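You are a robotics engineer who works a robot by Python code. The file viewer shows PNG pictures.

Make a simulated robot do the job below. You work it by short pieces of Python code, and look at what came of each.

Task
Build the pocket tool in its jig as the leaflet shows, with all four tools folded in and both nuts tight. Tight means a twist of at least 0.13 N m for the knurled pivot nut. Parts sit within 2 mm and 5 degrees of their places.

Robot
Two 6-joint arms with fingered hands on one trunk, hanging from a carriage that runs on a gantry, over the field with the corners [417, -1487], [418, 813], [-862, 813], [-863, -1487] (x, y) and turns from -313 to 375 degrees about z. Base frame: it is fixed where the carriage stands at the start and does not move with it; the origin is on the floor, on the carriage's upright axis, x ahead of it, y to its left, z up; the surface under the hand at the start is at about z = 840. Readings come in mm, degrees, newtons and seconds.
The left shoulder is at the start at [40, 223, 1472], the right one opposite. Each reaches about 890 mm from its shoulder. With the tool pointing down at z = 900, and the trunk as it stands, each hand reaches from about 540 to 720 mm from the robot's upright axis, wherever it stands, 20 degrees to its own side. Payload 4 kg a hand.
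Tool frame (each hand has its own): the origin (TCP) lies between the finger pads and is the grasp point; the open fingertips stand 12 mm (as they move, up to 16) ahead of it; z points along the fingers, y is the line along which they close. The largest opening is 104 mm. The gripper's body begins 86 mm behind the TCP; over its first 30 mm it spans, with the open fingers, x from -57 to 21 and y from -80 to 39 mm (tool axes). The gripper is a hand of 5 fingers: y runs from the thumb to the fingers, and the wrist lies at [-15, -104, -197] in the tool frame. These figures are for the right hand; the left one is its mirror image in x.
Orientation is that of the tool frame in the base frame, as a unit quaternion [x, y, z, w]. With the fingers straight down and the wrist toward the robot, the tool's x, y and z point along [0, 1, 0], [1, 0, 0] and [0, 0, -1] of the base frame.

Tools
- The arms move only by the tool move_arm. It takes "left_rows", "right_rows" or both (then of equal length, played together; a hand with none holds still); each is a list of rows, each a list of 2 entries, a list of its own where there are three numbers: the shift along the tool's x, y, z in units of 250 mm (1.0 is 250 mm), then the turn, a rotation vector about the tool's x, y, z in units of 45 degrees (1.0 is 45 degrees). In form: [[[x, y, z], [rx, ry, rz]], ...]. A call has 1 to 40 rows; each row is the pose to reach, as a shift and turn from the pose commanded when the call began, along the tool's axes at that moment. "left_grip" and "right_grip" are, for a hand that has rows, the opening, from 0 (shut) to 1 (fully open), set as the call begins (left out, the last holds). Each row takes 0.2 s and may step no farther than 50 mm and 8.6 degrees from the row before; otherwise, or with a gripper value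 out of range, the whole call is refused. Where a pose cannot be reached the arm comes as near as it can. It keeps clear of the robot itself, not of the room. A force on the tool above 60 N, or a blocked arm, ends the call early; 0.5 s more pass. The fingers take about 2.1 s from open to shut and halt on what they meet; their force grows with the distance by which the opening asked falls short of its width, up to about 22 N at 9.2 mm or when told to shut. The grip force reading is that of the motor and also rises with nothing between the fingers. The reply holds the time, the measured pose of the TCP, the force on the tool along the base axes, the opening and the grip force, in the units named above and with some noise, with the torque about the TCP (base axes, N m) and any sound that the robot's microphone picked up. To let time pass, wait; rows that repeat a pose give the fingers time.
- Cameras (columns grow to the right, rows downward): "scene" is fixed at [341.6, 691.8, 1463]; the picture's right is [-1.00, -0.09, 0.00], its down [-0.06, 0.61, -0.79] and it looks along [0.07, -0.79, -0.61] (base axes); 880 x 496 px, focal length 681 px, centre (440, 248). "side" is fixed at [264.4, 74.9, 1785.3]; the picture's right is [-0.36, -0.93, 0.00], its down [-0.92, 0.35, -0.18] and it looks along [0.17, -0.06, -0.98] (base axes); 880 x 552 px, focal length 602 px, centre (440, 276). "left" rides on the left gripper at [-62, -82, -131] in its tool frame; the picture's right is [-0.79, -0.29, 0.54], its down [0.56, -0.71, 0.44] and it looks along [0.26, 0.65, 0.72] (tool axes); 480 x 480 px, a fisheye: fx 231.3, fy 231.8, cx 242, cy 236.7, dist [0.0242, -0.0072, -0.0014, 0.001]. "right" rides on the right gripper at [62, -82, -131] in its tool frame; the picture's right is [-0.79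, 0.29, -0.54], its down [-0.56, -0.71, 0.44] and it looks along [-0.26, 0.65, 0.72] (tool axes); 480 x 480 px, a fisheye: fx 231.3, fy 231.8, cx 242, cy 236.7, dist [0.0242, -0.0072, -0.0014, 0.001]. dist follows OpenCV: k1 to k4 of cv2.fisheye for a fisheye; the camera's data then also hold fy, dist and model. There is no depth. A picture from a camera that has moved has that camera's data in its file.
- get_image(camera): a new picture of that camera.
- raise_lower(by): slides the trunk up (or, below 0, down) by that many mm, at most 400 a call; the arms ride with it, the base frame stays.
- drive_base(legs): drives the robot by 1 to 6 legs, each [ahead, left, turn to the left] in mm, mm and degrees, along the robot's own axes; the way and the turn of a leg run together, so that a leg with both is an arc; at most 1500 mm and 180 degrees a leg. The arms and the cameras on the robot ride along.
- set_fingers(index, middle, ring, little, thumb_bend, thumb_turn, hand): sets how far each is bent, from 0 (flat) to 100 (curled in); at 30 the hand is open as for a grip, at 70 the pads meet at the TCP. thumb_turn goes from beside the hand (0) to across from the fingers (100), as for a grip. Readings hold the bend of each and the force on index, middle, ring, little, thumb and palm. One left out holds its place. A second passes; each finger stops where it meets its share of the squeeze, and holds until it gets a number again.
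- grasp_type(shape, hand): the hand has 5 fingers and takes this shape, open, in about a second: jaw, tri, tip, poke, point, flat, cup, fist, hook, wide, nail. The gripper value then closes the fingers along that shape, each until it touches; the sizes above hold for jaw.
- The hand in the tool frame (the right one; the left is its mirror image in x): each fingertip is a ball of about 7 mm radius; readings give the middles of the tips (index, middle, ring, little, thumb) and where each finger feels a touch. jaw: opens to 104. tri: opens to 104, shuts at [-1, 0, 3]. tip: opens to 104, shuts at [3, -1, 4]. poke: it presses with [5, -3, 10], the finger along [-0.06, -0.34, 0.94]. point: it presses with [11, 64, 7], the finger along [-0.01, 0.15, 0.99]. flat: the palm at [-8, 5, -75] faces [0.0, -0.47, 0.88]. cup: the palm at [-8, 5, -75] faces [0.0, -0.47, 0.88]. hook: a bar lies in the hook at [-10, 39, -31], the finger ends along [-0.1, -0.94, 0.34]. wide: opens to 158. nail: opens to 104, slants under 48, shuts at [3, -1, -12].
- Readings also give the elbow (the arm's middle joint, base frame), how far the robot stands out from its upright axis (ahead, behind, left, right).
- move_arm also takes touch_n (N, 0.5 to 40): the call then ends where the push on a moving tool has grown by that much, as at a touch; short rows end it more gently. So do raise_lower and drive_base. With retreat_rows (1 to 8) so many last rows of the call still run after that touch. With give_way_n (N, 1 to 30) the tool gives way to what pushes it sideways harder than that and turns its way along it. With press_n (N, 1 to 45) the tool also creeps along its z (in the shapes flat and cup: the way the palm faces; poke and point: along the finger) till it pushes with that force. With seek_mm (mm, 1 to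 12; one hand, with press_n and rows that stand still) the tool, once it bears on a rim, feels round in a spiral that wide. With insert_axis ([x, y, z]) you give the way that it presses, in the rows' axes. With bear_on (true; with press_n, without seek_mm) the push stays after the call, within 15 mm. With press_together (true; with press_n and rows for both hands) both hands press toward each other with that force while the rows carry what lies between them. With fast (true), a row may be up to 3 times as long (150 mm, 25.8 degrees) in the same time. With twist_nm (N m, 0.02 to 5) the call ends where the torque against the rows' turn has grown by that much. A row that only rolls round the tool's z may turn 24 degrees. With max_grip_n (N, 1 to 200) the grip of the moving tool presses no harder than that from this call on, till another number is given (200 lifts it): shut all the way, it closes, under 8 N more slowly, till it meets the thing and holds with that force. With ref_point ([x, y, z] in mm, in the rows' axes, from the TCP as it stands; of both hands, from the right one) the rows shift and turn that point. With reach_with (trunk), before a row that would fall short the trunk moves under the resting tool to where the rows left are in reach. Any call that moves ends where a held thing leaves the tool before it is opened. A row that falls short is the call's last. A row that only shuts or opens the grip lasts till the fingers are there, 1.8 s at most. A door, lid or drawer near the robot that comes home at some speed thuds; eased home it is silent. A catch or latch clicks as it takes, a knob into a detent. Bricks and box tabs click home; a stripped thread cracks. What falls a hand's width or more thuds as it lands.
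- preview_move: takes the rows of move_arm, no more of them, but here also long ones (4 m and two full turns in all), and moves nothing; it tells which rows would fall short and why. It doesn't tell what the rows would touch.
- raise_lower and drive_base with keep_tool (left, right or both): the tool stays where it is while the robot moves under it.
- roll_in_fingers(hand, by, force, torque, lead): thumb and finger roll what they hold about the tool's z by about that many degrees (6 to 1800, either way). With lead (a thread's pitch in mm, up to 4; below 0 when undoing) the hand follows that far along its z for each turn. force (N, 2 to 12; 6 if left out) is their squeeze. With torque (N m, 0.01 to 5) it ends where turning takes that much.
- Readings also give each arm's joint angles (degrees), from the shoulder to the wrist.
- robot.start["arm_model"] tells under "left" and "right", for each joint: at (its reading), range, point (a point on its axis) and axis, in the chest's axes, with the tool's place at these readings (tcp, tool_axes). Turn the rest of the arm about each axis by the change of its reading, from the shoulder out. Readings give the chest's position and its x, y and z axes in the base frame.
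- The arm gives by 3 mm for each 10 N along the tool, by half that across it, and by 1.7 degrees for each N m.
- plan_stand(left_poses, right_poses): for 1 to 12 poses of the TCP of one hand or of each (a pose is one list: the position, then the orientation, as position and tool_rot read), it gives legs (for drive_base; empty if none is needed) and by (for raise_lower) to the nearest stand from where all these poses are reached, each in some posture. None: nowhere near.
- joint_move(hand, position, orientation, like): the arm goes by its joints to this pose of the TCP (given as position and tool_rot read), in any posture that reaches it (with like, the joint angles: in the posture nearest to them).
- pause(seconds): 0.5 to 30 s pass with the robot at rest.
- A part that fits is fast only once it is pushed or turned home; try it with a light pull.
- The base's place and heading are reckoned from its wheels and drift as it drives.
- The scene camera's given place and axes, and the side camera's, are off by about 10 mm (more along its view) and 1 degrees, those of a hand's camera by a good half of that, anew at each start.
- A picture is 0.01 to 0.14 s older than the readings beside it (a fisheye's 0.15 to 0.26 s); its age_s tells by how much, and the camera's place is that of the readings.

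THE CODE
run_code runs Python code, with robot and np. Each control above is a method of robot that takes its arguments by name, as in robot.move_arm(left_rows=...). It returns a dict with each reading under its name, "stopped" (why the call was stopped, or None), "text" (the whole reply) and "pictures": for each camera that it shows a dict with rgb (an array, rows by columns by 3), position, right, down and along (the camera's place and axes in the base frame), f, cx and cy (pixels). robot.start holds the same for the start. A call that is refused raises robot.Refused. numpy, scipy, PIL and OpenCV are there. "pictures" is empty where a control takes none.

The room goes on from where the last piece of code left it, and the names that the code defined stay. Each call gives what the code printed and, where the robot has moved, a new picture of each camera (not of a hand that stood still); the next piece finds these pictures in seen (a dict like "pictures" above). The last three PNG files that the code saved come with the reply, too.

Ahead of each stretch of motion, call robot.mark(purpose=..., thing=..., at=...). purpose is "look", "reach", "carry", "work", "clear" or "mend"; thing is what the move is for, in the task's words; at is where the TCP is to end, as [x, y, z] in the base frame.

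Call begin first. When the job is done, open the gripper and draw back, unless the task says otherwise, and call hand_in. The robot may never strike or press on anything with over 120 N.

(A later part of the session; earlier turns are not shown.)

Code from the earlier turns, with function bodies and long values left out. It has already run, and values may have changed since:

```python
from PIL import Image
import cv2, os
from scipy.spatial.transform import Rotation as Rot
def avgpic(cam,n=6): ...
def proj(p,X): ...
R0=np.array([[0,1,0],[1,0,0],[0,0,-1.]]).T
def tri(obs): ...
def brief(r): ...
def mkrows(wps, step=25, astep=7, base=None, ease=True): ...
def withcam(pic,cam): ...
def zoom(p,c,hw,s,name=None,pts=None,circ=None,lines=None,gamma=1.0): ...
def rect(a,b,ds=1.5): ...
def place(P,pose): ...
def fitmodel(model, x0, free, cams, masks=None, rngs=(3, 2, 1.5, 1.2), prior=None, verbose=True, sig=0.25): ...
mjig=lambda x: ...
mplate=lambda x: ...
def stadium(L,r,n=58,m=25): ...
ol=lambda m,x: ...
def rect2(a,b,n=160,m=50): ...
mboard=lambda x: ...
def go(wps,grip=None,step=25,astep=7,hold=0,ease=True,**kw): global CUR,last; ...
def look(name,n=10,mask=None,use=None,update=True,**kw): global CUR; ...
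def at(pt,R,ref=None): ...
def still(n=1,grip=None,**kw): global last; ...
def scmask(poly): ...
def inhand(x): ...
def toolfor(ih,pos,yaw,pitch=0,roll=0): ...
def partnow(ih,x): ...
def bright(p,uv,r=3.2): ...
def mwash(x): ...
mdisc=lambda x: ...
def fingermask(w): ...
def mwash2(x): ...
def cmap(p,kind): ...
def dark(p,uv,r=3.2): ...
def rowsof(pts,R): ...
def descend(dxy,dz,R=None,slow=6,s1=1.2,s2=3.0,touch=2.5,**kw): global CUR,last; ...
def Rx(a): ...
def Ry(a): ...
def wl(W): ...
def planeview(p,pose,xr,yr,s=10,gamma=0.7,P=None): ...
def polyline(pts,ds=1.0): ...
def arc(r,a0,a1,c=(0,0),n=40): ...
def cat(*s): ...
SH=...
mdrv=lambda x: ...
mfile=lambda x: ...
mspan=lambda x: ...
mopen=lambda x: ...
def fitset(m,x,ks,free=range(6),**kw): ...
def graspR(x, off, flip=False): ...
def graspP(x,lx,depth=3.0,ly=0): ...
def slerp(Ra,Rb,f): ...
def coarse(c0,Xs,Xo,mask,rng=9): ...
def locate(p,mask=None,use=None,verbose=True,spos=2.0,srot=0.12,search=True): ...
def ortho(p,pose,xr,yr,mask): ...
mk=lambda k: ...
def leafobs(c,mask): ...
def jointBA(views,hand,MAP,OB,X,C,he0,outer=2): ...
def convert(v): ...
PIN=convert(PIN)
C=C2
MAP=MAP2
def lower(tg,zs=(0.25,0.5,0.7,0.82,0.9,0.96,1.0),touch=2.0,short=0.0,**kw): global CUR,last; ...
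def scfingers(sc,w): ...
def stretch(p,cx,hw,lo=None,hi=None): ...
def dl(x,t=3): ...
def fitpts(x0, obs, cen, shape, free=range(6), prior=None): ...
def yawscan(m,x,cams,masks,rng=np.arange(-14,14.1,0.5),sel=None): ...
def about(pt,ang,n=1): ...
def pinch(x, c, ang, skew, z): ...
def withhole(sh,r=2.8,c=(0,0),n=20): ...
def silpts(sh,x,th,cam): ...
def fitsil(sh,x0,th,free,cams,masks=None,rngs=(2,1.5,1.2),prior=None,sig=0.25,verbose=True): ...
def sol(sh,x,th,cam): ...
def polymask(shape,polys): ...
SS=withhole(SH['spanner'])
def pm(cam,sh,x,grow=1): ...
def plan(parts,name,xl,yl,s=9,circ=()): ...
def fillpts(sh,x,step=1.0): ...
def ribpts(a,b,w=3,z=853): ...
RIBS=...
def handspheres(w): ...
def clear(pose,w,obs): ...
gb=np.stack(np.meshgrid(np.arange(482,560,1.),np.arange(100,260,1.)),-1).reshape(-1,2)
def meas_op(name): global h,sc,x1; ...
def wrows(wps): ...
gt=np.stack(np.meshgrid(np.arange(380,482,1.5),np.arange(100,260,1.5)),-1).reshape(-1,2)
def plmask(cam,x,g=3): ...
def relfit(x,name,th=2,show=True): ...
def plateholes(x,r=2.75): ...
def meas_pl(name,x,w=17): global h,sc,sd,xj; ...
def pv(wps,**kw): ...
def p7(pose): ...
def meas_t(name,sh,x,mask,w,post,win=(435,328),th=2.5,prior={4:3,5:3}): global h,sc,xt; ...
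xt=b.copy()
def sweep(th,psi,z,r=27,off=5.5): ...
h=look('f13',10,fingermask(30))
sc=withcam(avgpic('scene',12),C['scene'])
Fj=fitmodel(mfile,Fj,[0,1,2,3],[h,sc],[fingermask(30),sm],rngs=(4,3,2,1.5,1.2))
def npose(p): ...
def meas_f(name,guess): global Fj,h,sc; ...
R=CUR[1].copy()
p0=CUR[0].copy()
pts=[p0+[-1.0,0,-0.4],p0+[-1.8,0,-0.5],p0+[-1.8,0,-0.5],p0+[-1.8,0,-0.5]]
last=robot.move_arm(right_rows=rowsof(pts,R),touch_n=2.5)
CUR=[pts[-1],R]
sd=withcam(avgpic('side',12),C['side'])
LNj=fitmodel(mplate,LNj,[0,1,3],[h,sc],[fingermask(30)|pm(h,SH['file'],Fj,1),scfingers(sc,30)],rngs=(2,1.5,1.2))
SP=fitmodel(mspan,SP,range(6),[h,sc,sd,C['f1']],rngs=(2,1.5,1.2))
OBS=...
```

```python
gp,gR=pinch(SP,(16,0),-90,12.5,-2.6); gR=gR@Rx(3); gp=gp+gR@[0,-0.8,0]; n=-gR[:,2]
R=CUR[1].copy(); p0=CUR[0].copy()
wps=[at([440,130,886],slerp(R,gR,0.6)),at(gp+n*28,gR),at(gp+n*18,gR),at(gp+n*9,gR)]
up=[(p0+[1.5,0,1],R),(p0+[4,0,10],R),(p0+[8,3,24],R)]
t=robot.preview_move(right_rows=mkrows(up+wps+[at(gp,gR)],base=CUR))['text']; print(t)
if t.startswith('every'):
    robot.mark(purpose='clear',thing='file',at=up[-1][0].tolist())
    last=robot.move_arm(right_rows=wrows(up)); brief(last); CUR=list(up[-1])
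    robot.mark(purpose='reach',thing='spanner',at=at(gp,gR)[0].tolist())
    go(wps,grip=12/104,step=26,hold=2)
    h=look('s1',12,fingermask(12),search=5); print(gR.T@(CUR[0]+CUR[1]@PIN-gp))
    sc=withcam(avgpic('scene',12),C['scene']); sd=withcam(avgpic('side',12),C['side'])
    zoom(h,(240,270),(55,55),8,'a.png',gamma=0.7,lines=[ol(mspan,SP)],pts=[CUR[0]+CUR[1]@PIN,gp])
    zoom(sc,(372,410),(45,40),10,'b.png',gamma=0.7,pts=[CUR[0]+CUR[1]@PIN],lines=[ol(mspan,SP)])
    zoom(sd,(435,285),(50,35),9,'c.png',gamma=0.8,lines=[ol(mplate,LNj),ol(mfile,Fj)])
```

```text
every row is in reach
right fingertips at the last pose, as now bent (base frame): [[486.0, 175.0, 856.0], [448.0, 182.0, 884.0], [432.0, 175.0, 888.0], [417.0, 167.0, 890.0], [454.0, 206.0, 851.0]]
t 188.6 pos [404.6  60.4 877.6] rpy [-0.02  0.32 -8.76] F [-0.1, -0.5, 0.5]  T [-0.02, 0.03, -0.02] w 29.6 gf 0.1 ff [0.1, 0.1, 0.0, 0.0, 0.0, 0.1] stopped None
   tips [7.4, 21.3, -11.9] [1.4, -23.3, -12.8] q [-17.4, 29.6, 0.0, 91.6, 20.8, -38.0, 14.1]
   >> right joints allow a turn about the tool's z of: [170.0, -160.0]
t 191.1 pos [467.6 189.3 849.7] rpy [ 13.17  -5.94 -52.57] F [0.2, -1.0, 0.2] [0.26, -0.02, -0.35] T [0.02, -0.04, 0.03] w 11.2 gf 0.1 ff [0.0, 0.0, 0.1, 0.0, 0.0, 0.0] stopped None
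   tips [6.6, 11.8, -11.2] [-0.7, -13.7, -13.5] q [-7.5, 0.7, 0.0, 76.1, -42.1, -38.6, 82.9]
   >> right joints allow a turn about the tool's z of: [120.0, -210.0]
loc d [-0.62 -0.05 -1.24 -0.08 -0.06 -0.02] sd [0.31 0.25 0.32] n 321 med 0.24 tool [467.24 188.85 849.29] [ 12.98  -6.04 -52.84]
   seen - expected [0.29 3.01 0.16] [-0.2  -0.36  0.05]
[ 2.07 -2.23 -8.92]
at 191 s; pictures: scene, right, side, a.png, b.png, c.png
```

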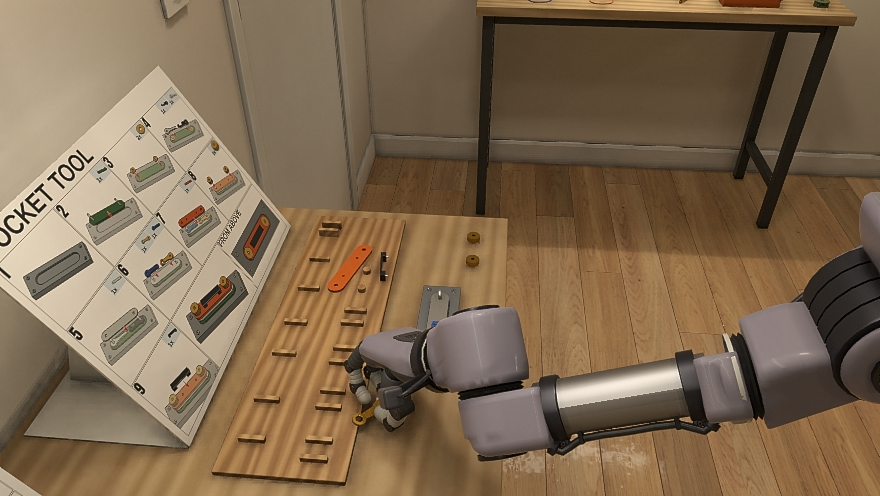

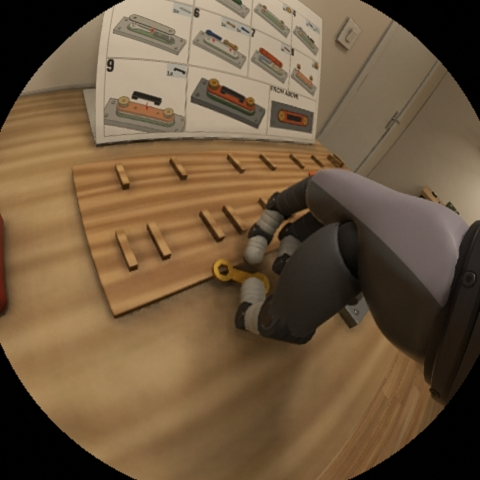

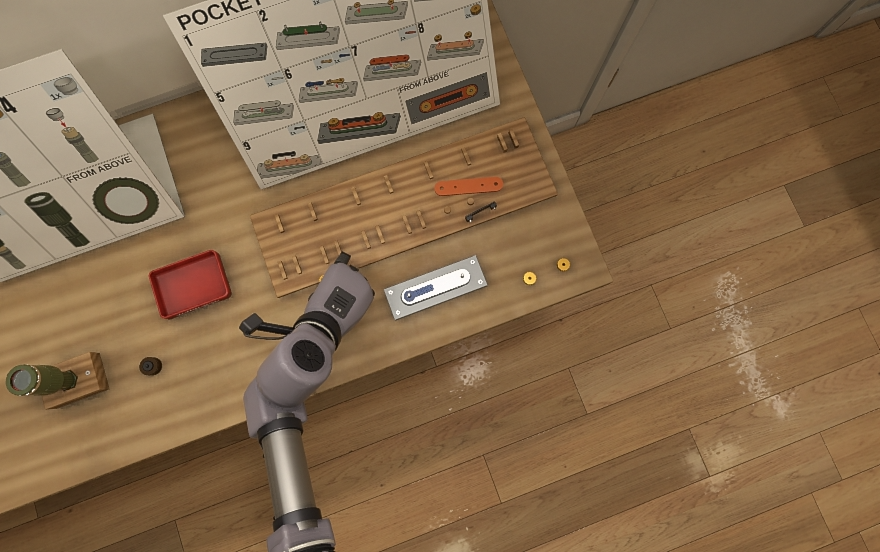

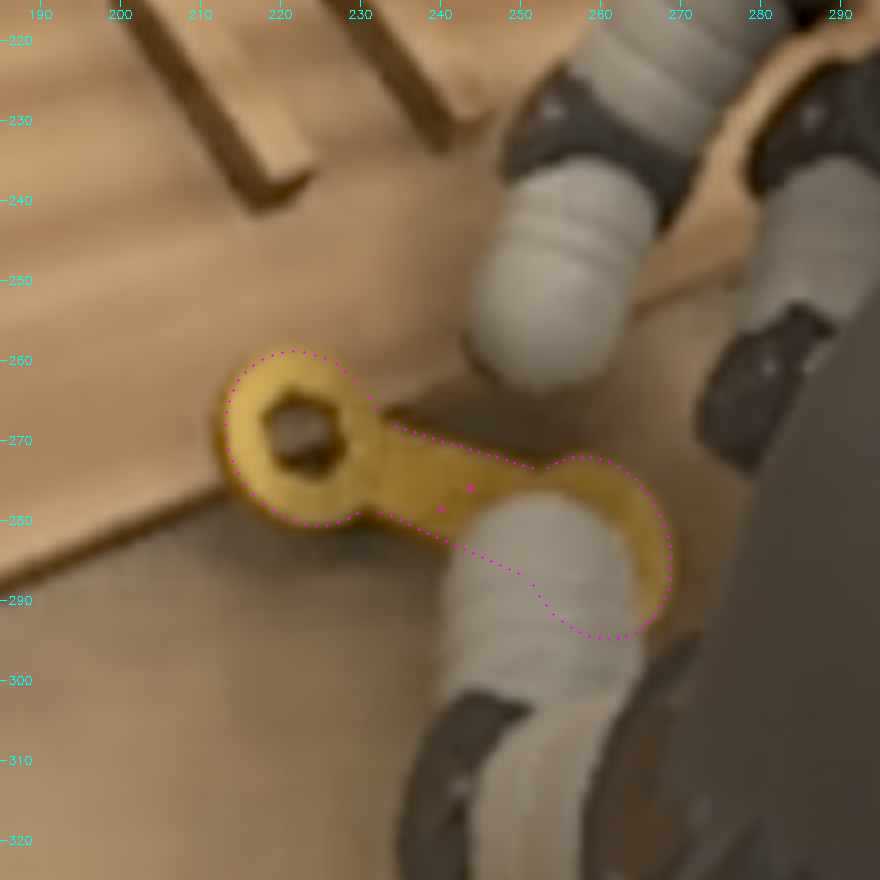

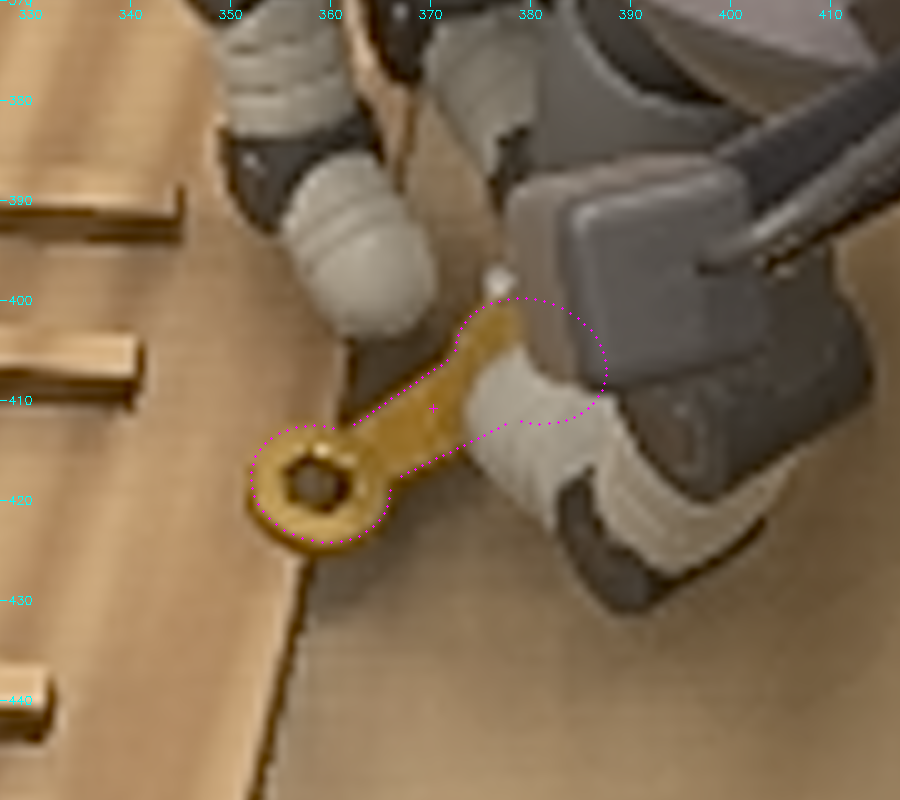

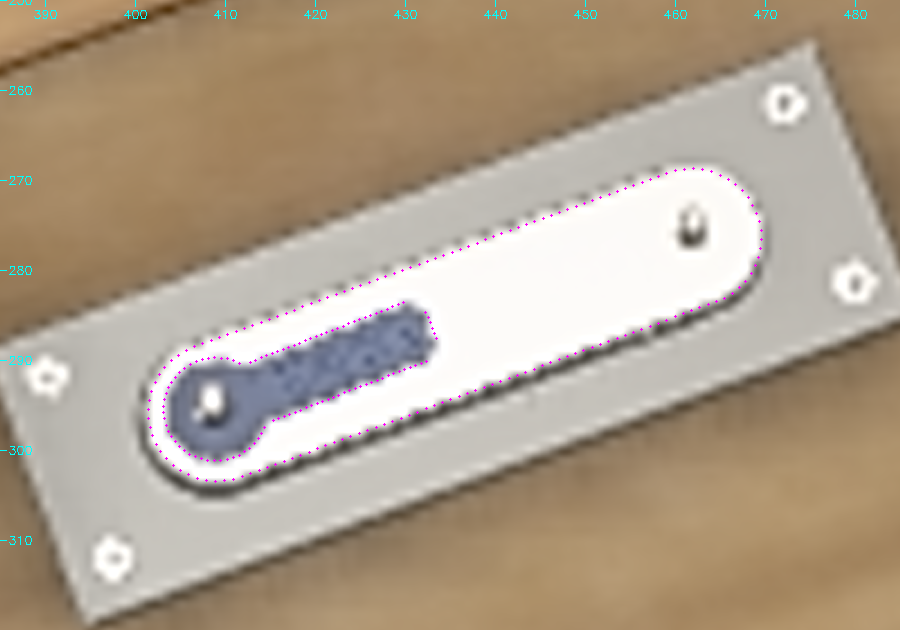

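```python
gp2=gp+gR@[1.3,-0.4,0]; tg=at(gp2,gR)
pts=[tg[0]+n*z for z in (6.5,4,2,0.7,0.2,0.2,0.2)]
last=robot.move_arm(right_rows=rowsof(pts,gR),touch_n=2.5); brief(last); print(last.get('right_touch')); CUR=[pts[-1],gR]
h=look('s2',12,fingermask(12),search=5); print(gR.T@(CUR[0]+CUR[1]@PIN-gp2))
sc=withcam(avgpic('scene',12),C['scene'])
zoom(h,(245,272),(40,40),11,'a.png',gamma=0.7,lines=[ol(mspan,SP)],pts=[CUR[0]+CUR[1]@PIN,gp2])
zoom(sc,(372,412),(30,25),15,'b.png',gamma=0.7,pts=[CUR[0]+CUR[1]@PIN],lines=[ol(mspan,SP)])
```

```text
t 192.6 pos [469.8 187.4 842.3] rpy [ 12.88  -5.34 -52.64] F [-0.2, -0.6, -0.5] [-0.08, 0.11, 0.19] T [0.0, -0.02, 0.03] w 11.2 gf 0.2 ff [0.0, 0.0, 0.0, 0.0, 0.1, 0.0] stopped None
   tips [6.6, 11.8, -11.2] [-0.7, -13.7, -13.5] q [-6.5, 1.0, 0.0, 73.9, -41.7, -38.0, 83.2]
   >> right joints allow a turn about the tool's z of: [120.0, -30.0]
None
loc d [-1.07  0.8   0.03 -0.1  -0.08 -0.01] sd [0.29 0.25 0.37] n 321 med 0.29 tool [468.81 187.33 841.14] [ 12.65  -5.34 -52.78]
   seen - expected [-0.96 -0.11  0.3 ] [0.16 0.32 0.08]
[-0.72 -0.44 -0.72]
at 193 s; pictures: scene, right, side, a.png, b.png
```

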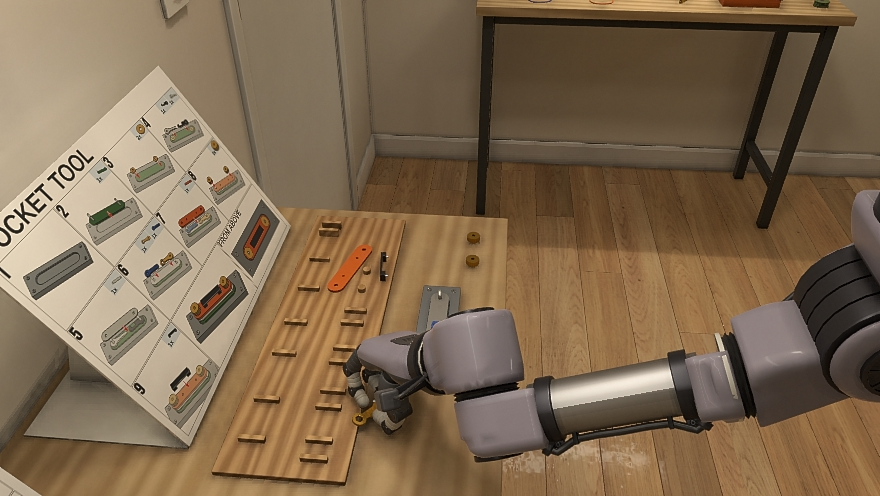

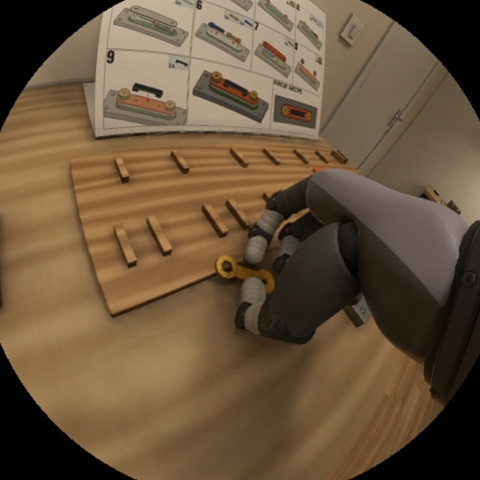

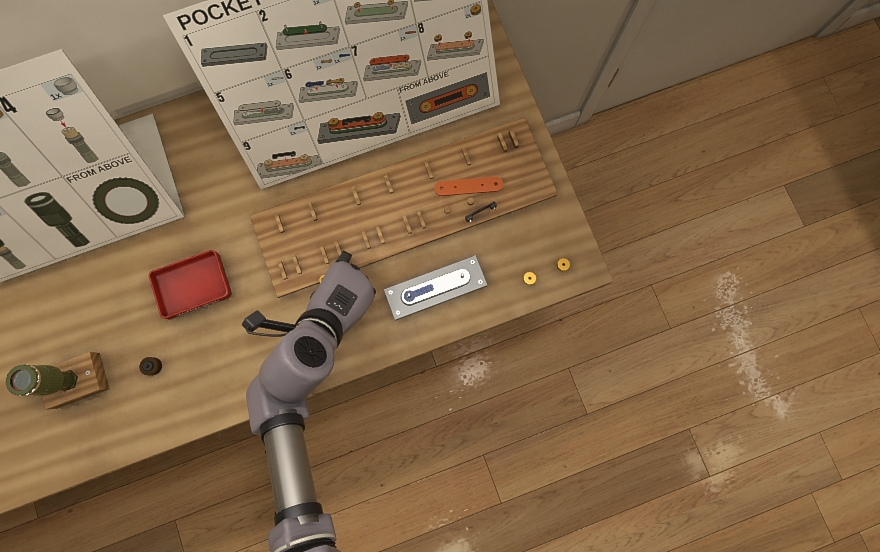

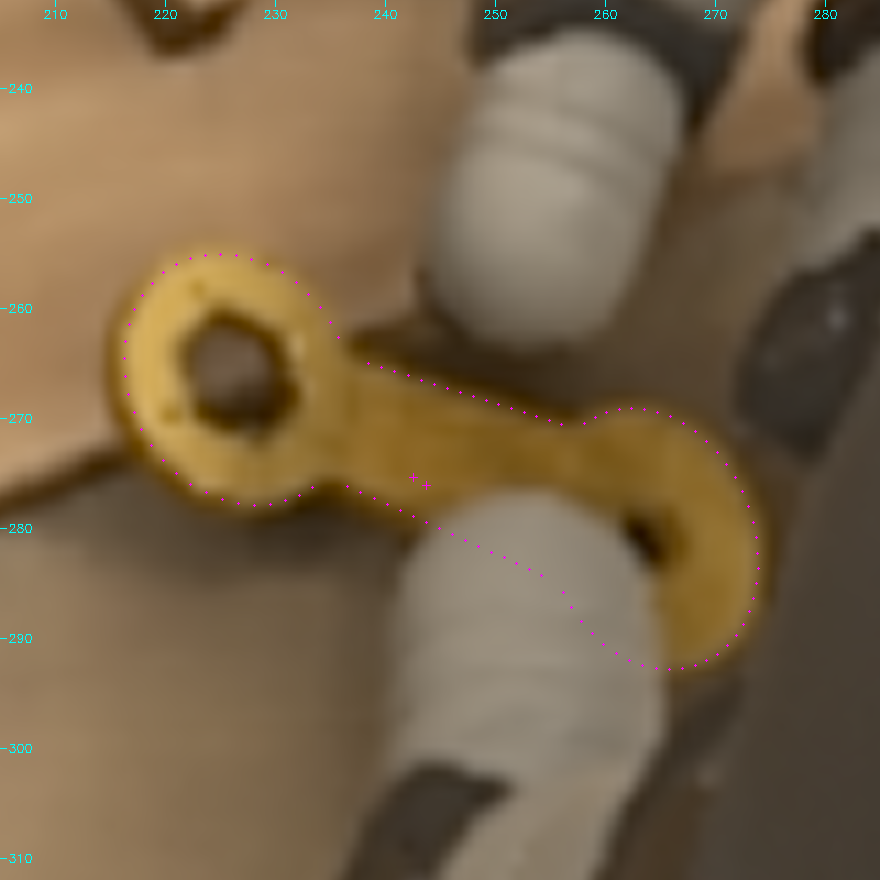

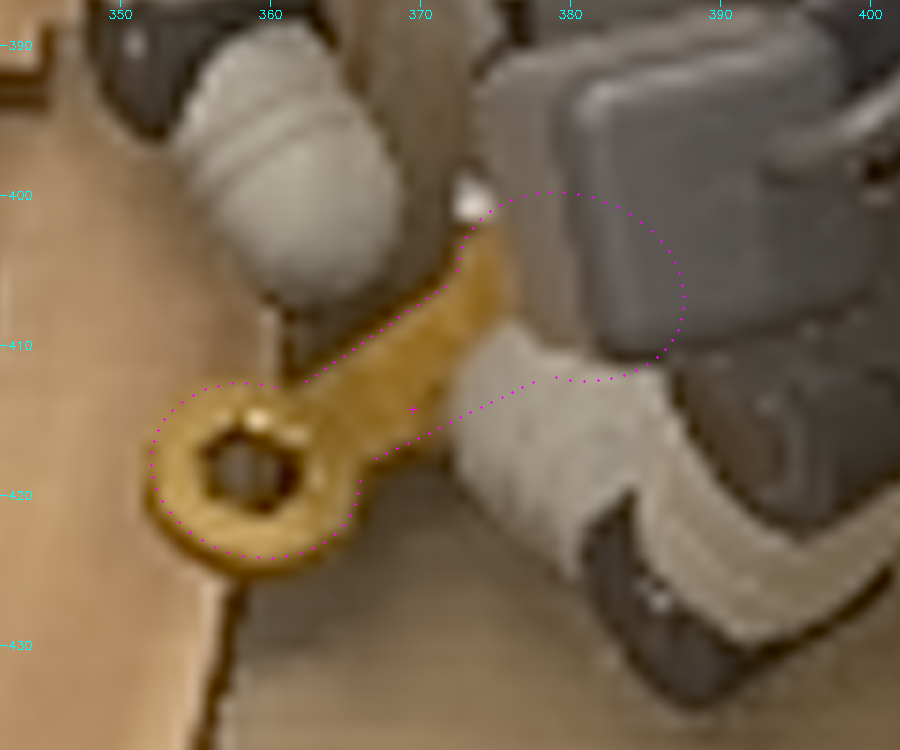

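```python
p=CUR[0]+gR@[0.5,0.2,0.9]
last=robot.move_arm(right_rows=rowsof([p,p],gR),touch_n=2.5); brief(last); CUR=[p,gR]
still(4,grip=0.0,max_grip_n=6)
h=look('s3',6,fingermask(3),search=5); print(gR.T@(CUR[0]+CUR[1]@PIN-gp2))
SPg=fitmodel(mspan,SP,[0,1,3],[h],[fingermask(3)],rngs=(3,2,1.5))
zoom(h,(245,272),(40,40),11,'a.png',gamma=0.7,lines=[ol(mspan,SPg)])
w=last['right_grip_width']
if 0.5<w<8:
    MAP.pop('spanner',None)
    IH=inhand(SPg); print(IH[0])
    robot.mark(purpose='carry',thing='spanner',at=toolfor(IH,[408,-2.7,860.5],90)[0].tolist())
    R=CUR[1].copy(); p0=CUR[0].copy()
    pts=[p0+[0,0,2.5],p0+[0,0,7],p0+[0,0,12],p0+[0,0,12],p0+[0,0,12]]
    last=robot.move_arm(right_rows=rowsof(pts,R)); brief(last); print(last.get('right_touch')); CUR=[pts[-1],R]
    FM=fingermask(3)|pm(h,SH['spanner'],SPg,3)
    h=withcam(avgpic('right',6),C['s3'])
    zoom(h,(245,272),(40,40),11,'b.png',gamma=0.7,lines=[ol(mspan,SPg)])
```

```text
t 193.3 pos [469.9 187.  842. ] rpy [ 12.51  -5.74 -53.29] F [-0.3, 0.9, 0.7]  T [-0.01, 0.0, -0.02] w 11.3 gf 0.0 ff [0.3, 0.1, 0.0, 0.1, 0.0, 0.0] stopped None
   tips [6.6, 11.8, -11.2] [-0.7, -13.7, -13.5] q [-6.3, 0.9, 0.0, 73.4, -43.2, -38.1, 84.6]
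   >> right joints allow a turn about the tool's z of: [120.0, -30.0]
t 195.0 pos [470.1 186.9 841.9] rpy [ 12.66  -5.68 -53.25] F [0.3, -0.4, 0.6] [-0.41, -0.14, 0.84] T [-0.01, -0.01, 0.01] w 3.6 gf 6.6 ff [6.8, 0.0, 0.0, 0.0, 6.4, 0.1] stopped None
   tips [7.2, 8.1, -11.5] [-0.1, -11.4, -13.6] q [-6.3, 0.9, 0.0, 73.3, -43.1, -38.1, 84.6]
   >> right joints allow a turn about the tool's z of: [120.0, -30.0]
   touch [[2.5, 4.7, -4.5], None, None, None, [1.1, -6.5, -5.9]]
loc d [ 0.26 -0.27 -1.42 -0.06 -0.05 -0.03] sd [0.29 0.29 0.36] n 271 med 0.26 tool [468.85 186.75 842.35] [ 12.46  -5.65 -53.14]
   seen - expected [-0.67 -0.77  1.95] [-0.2   0.29 -0.31]
[-0.75  0.17 -1.88]
fit [461.17 176.05 844.82  52.96  10.55 -11.36] sd [0.16 0.12 0.37] [(48, 0.1)]
[-11.82   4.18  -4.73]
t 196.2 pos [470.2 186.  852.2] rpy [ 12.54  -5.63 -53.28] F [-0.5, 0.6, 0.6] [-0.33, 0.02, -0.11] T [0.03, -0.04, 0.01] w 3.6 gf 5.5 ff [5.4, 0.0, 0.0, 0.0, 5.7, 0.0] stopped None
   tips [7.2, 8.1, -11.5] [-0.1, -11.4, -13.6] q [-6.9, 0.8, 0.0, 76.5, -41.1, -40.0, 81.9]
   >> right joints allow a turn about the tool's z of: [120.0, -210.0]
[[1.4, 4.7, -5.6], None, None, None, [0.2, -5.7, -5.9]]
at 196 s; pictures: scene, right, side, a.png, b.png
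```

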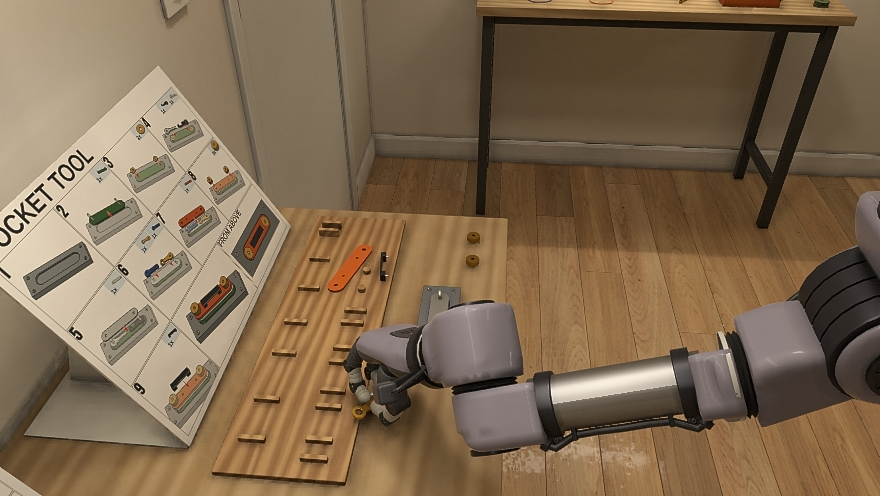

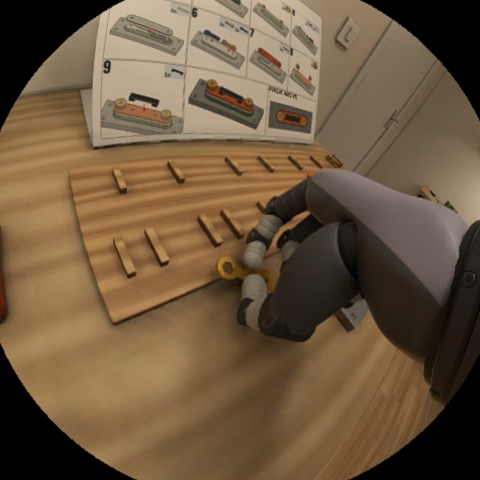

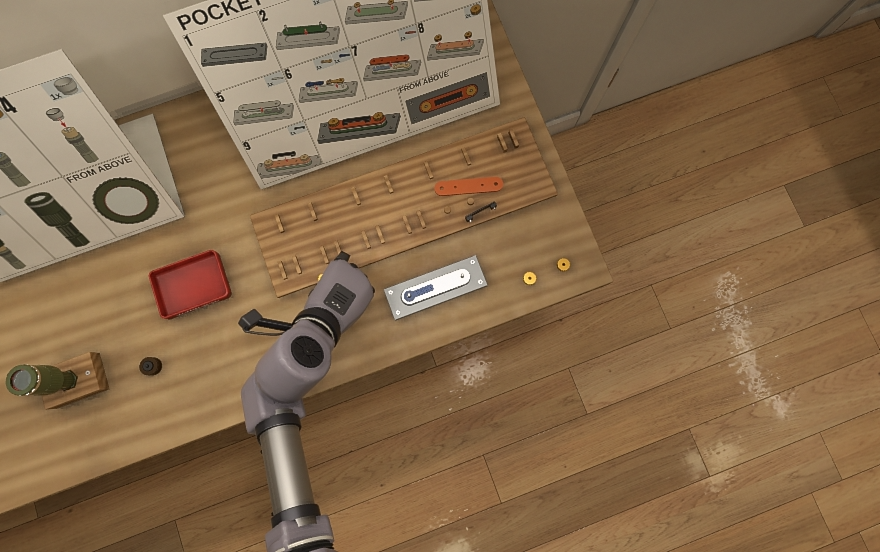

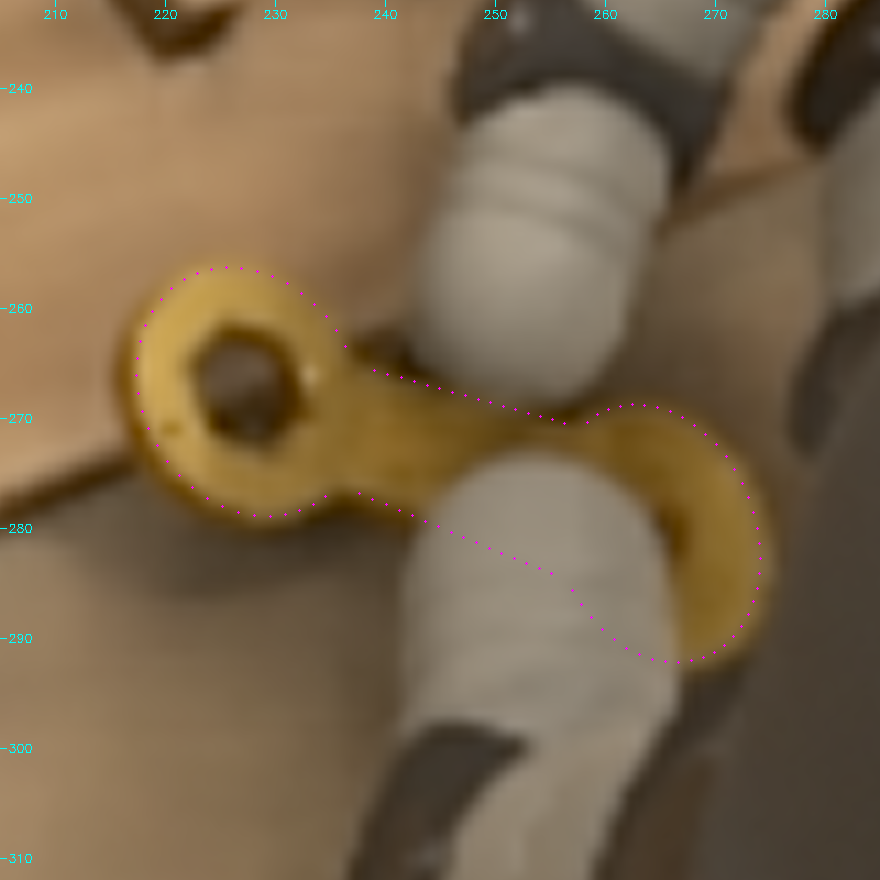

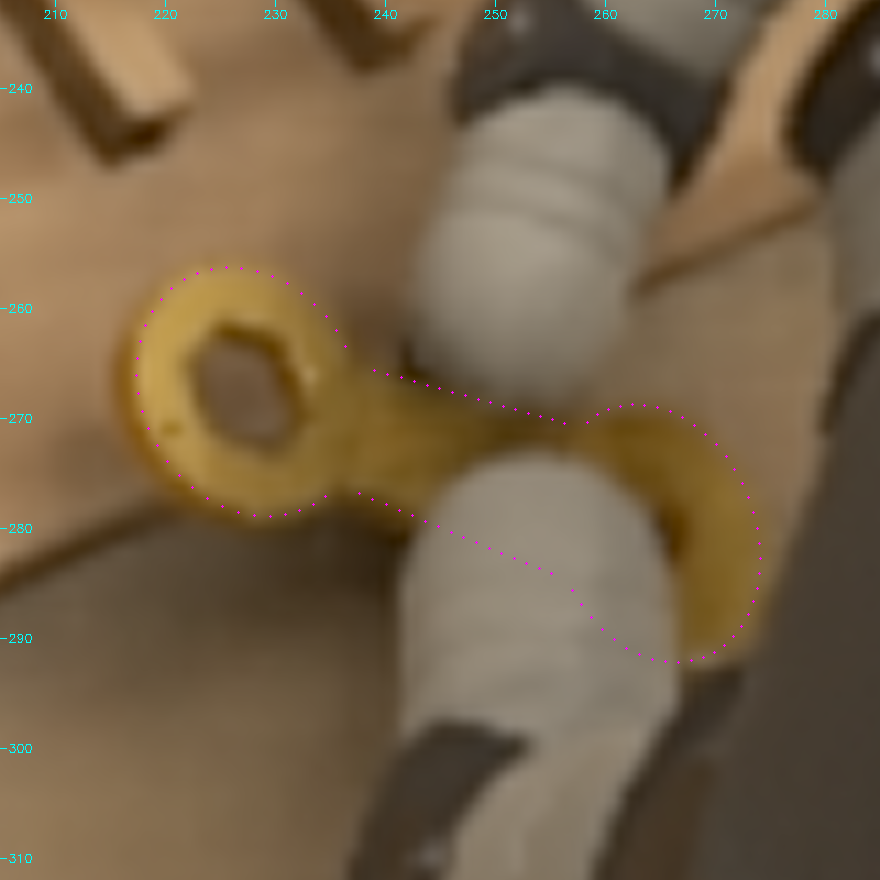

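```python
LNj=fitmodel(mplate,LNj,[0,1,3],[sd],rngs=(1.5,1.2))
PL=np.array([408.1,85.5,872.3]); PR=np.array([408.0,-2.5,872.3])
wps=[toolfor(IH,[458,160,872],57,6,-7),toolfor(IH,[440,80,888],74,0,-2),toolfor(IH,[414,8,888],88),toolfor(IH,[*PR[:2],885],90),toolfor(IH,[*PR[:2],880],90)]
t=robot.preview_move(right_rows=mkrows(wps,base=CUR))['text']; print(t)
if t.startswith('every'):
    go(wps,step=20,astep=6,hold=2)
    h=look('s4',12,FM); sc=withcam(avgpic('scene',16),C['scene']); sd=withcam(avgpic('side',16),C['side'])
    x=partnow(IH,SPg); print(x)
    zoom(h,(245,272),(45,45),10,'a.png',gamma=0.7,lines=[place(SS[0],x)],pts=[PR])
    zoom(sc,(438,298),(28,28),16,'b.png',gamma=0.7,lines=[place(SS[0],x)],pts=[PR,PR-[0,0,15]])
```

```text
fit [408.01  41.41 857.31 -89.85   0.01  -0.23  87.9   12.17] sd [0.06 0.15 0.12] [(162, 0.11)]
every row is in reach
right fingertips at the last pose, as now bent (base frame): [[419.0, 14.0, 883.0], [406.0, 0.0, 930.0], [400.0, -16.0, 938.0], [393.0, -30.0, 942.0], [399.0, 12.0, 885.0]]
t 199.1 pos [408.    8.5 871.6] rpy [ -0.27   2.09 -14.55] F [1.8, -0.1, 0.0] [-0.19, -0.12, -0.41] T [0.0, -0.01, 0.02] w 3.2 gf 5.9 ff [5.3, 0.0, 0.0, 0.0, 5.3, 0.0] stopped None
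   tips [7.2, 8.1, -11.5] [-0.1, -11.4, -13.6] q [-13.7, 33.1, 0.0, 83.9, 23.9, -37.3, 16.6]
   >> right joints allow a turn about the tool's z of: [150.0, -90.0]
loc d [-0.09  0.03  0.16  0.03 -0.01 -0.01] sd [0.33 0.25 0.2 ] n 424 med 0.11 tool [407.63   8.14 871.31] [ -0.37   2.16 -14.61]
   seen - expected [ 0.9  -1.85 -4.01] [ 0.21 -0.42  0.06]
[408.88  -4.36 875.96  90.06   0.21  -0.42]
at 199 s; pictures: scene, right, side, a.png, b.png
```

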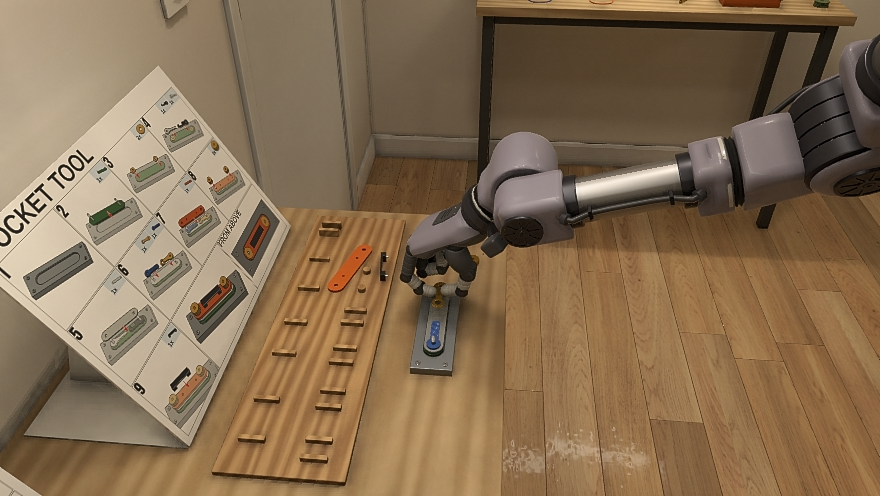

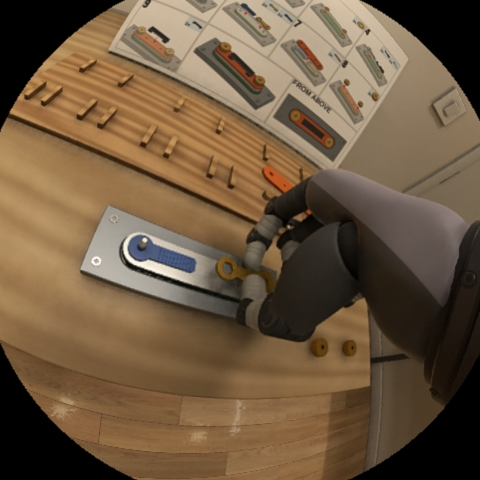

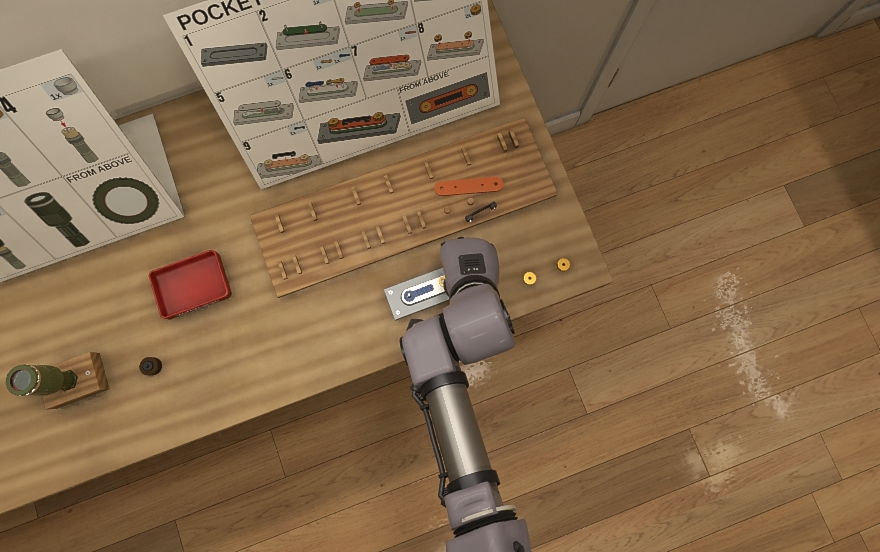

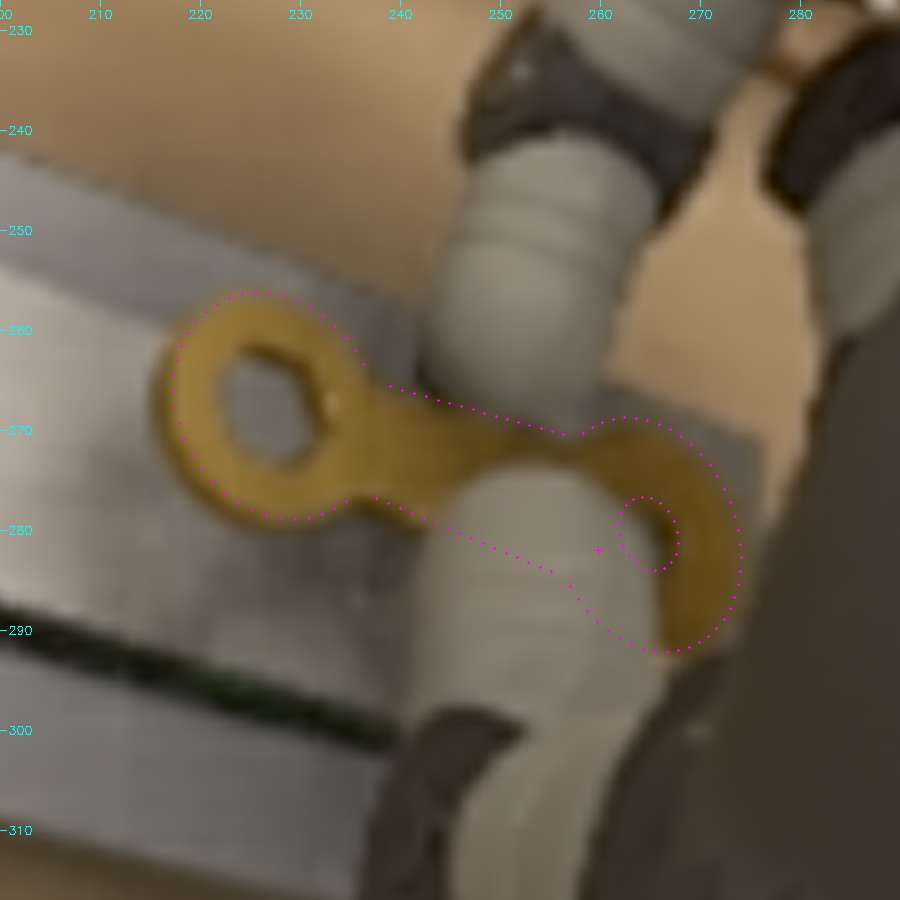

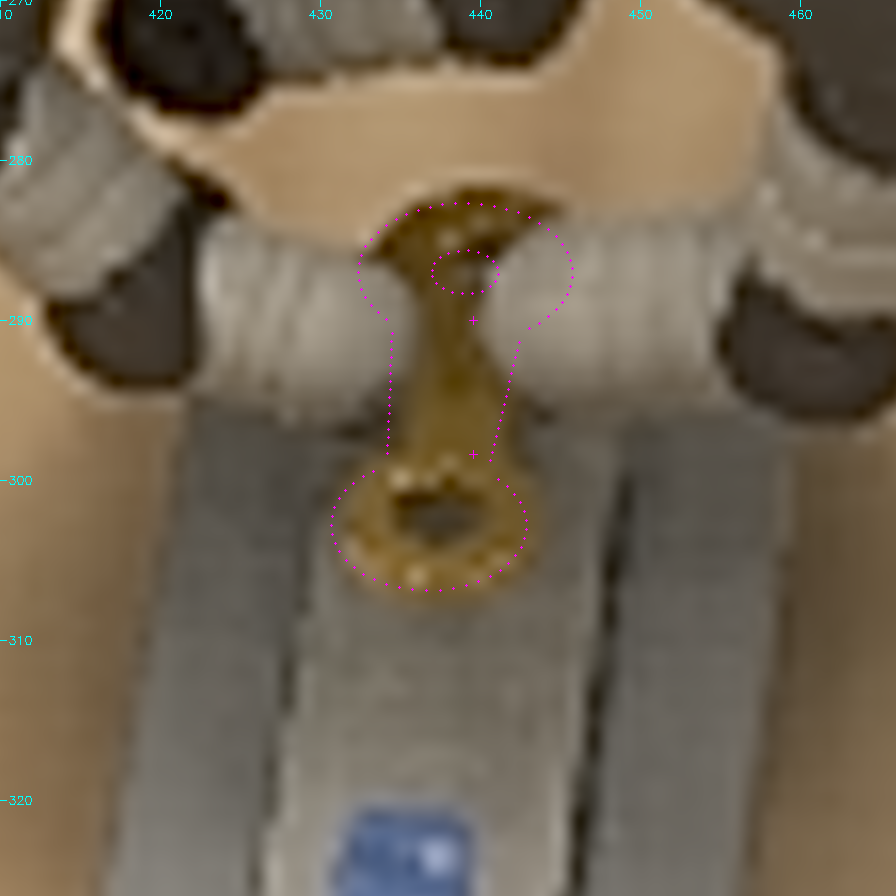

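```python
hmS=polymask((480,480),[[(240,268),(240,250),(246,235),(272,235),(263,262),(260,269),(255,272),(247,270)],[(239,290),(242,279),(247,273),(254,272),(261,275),(266,281),(268,292),(268,320),(236,320)],[(275,285),(282,262),(300,262),(300,310),(268,310),(268,293)]])
def sm_s(x):
    o=proj(sc,CUR[0]+CUR[1]@PIN)-SP0
    return polymask((496,880),[np.round(np.array(p)+o).astype(int) for p in [[(415,283),(433,285),(437,288),(437,293),(434,298),(415,298)],[(439,288),(441,284),(446,282),(465,280),(465,298),(443,298),(439,293)]]])
SP0=proj(sc,CUR[0]+CUR[1]@PIN)
t6=np.radians(np.arange(6)*60+30); hexP=np.c_[np.cos(t6),np.sin(t6)]
def meas_s(name,x):
    global h,sc,xt
    if name:
        h=look(name,12,FM); sc=withcam(avgpic('scene',16),C['scene'])
    x=partnow(IH,x); sm=sm_s(x); sh=SH['spanner']
    a=fitsil(sh,x,3,range(6),[h,sc],[hmS,sm],rngs=(2,1.5,1.2),prior={4:3,5:3})
    b=fitmodel(mspan,x,range(6),[h,sc],[hmS,sm],rngs=(2,1.5,1.2),prior={4:3,5:3})
    c=fitsil(sh,x,3,range(6),[cmap(h,'brass'),cmap(sc,'brass')],[hmS,sm],rngs=(2,1.5,1.2),prior={4:3,5:3})
    print('  hole-post',a[:3]-PR,b[:3]-PR,c[:3]-PR)
    zoom(h,(245,272),(40,35),11,'a.png',gamma=0.7,lines=[sol(SS,a,3,h)],pts=[PR])
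    zoom(sc,(438,298),(22,22),20,'b.png',gamma=0.7,lines=[sol(SS,a,3,sc)],pts=[PR,PR-[0,0,15]])
    return a,b,c
a,b,c=meas_s(None,SPg)
LNh=fitmodel(mplate,LNj,[0,1,3],[h,sc],[FM|pm(h,SH['file'],Fj,1),scfingers(sc,3)|pm(sc,SH['spanner'],a,1)],rngs=(1.5,1.2)); print(place(np.array([[-44,0],[44,0]]),LNh))
```

```text
sil [408.28  -4.33 877.93  89.6    1.24   9.63] sd [0.2  0.19 0.27 0.34 0.37 1.23] [(59, 0.27), (55, 0.19)]
fit [407.17  -3.01 878.61  89.59   0.21   1.85] sd [0.18 0.18 0.29 0.31 0.38 0.95] [(59, 0.16), (53, 0.35)]
sil [407.9   -3.83 876.98  89.73   1.09   2.04] sd [0.23 0.2  0.34 0.36 0.4  1.39] [(62, 0.15), (54, 0.4)]
  hole-post [ 0.28 -1.83  5.63] [-0.83 -0.51  6.31] [-0.1  -1.33  4.68]
fit [408.16  41.46 857.31 -89.99   0.01  -0.23  87.9   12.17] sd [0.04 0.09 0.07] [(107, 0.12), (129, 0.17)]
[[408.15  85.46 857.3 ]
 [408.16  -2.54 857.31]]
at 199 s; pictures: a.png, b.png
```

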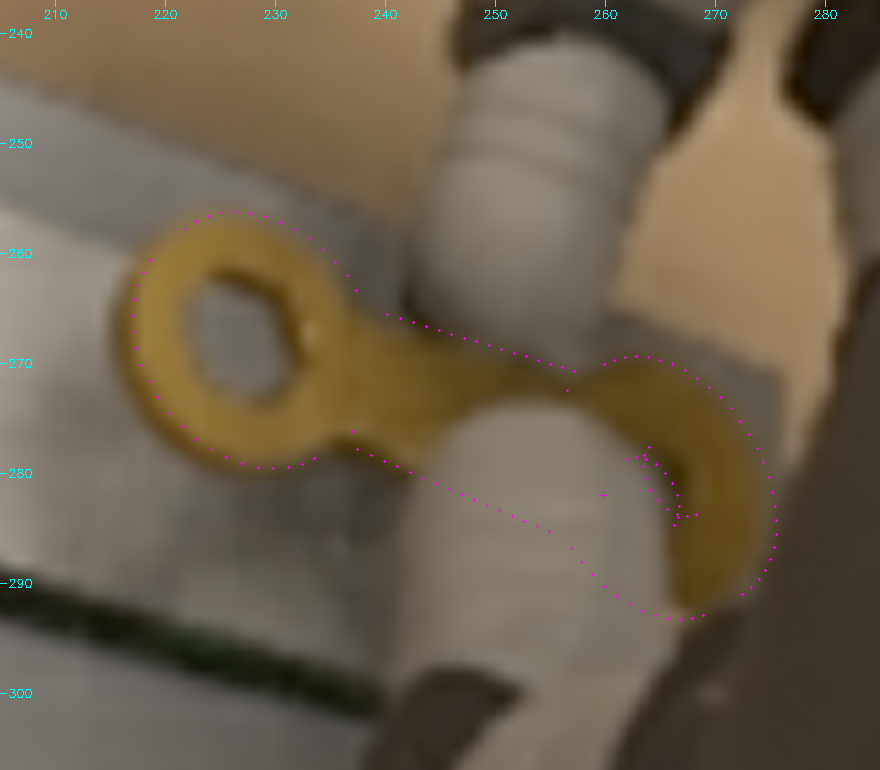

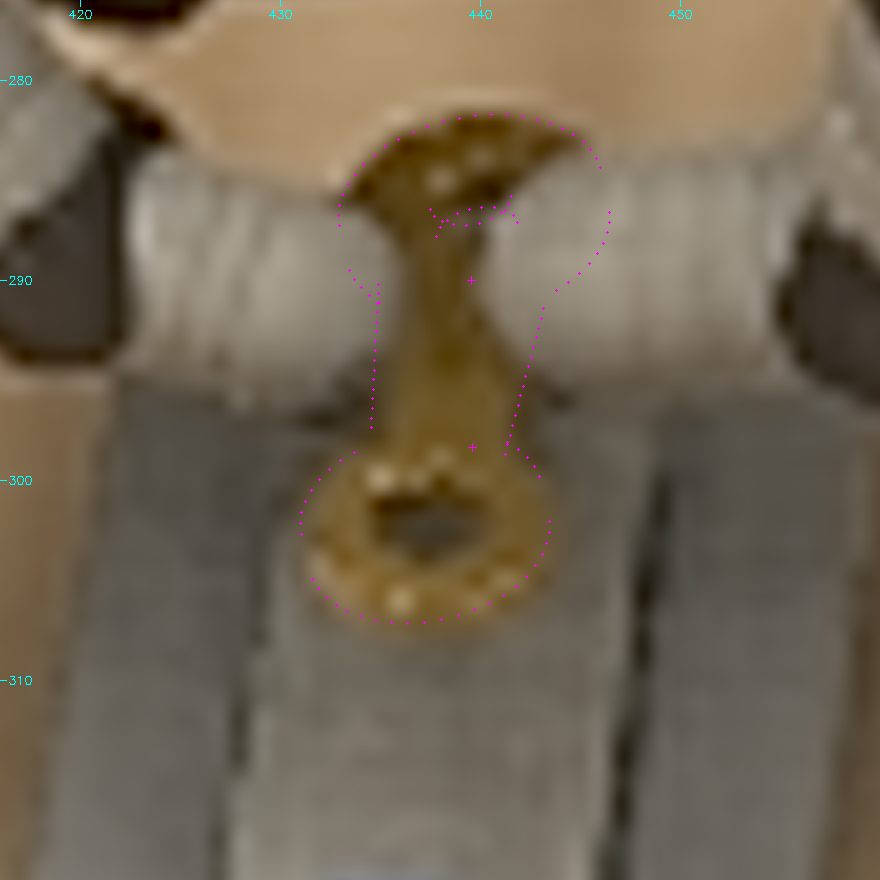

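```python
def hexsh(cx,r,ang=0,n=4):
    P=[];N=[]
    for k in range(6):
        a=np.radians(ang+60*k); d=np.array([np.cos(a),np.sin(a)]); t=np.array([-d[1],d[0]])
        for s in np.linspace(-0.35,0.35,n): P.append(d*r+t*s*r+[cx,0]); N.append(-d)
    return np.array(P),np.array(N)
def cat(*a): return np.concatenate([q[0] for q in a]),np.concatenate([q[1] for q in a])
def holesh(r,n=20):
    t=np.linspace(0,2*np.pi,n,endpoint=False); d=np.c_[np.cos(t),np.sin(t)]; return d*r,-d
mS=lambda x:cat(SH['spanner'],hexsh(x[6],x[7],90),holesh(x[8]))
vs=[C['f1'],C['f2'],C['l8'],C['f16'],C['sc18']]
xc=fitmodel(mS,np.r_[SP,31.8,4.0,2.8],range(9),vs,rngs=(1.5,1.2,1.0))
ims=[planeview(c_,xc[:6],(-14,46),(-14,14),s=12,P=mS(xc)[0]) for c_ in (C['f2'],C['f16'])]
Image.fromarray(np.vstack(ims)).save('c.png')
SPM=mS(xc)
def fittop(sh,x0,cams,masks,**kw):
    # drop outer edges that face a camera (their walls show), keep hole rims
    nout=len(SH['spanner'][0]); ms=[]
    for c_,m_ in zip(cams,masks):
        f=silpts(sh,x0,3,c_); f[nout:]=False
        m=m_.astype(np.uint8).copy()
        for q in proj(c_,place(sh[0][f],x0)): cv2.circle(m,tuple(np.round(q).astype(int).tolist()),1,1,-1)
        ms.append(m>0)
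    return fitmodel(lambda x:sh,x0,range(6),cams,ms,**kw)
x0=(a+b+c)/3; x0[5]=0
hmS2=polymask((480,480),[[(240,268),(240,250),(246,235),(272,235),(263,262),(260,269),(255,272),(247,270)],[(239,290),(242,279),(247,273),(254,272),(260,275),(264,280),(266,286),(267,320),(236,320)],[(275,285),(282,262),(300,262),(300,310),(268,310),(268,293)]])
d=fittop(SPM,x0,[h,sc],[hmS2,sm_s(x0)],rngs=(1.5,1.2,1.0),prior={4:2,5:2})
print(d[:3]-PR, 'in hand',inhand(d)[0])
X=tri([(h,(227.5,267.7)),(sc,(437.3,302.4))]); print('hex',X,X-[0,xc[6],0]-PR)
zoom(h,(245,272),(40,35),11,'a.png',gamma=0.7,lines=[place(SPM[0],d)],pts=[PR])
zoom(sc,(438,298),(22,22),20,'b.png',gamma=0.7,lines=[place(SPM[0],d)],pts=[PR,PR-[0,0,15]])
```

```text
fit [460.83 178.2  844.8   50.92  10.69 -11.27  32.05   4.05   2.67] sd [0.03 0.03 0.04 0.08 0.1  0.32 0.06 0.04 0.04] [(151, 0.17), (150, 0.17), (152, 0.09), (152, 0.08), (152, 0.15)]
fit [406.93  -2.65 878.83  89.25  -0.2    0.58] sd [0.19 0.2  0.3  0.3  0.38 1.11] [(68, 0.19), (53, 0.28)]
[-1.07 -0.15  6.53] in hand [-10.67   1.76  -7.52]
hex [408.11  28.25 877.15] [ 0.11 -1.3   4.85]
at 199 s; pictures: c.png, a.png, b.png
```

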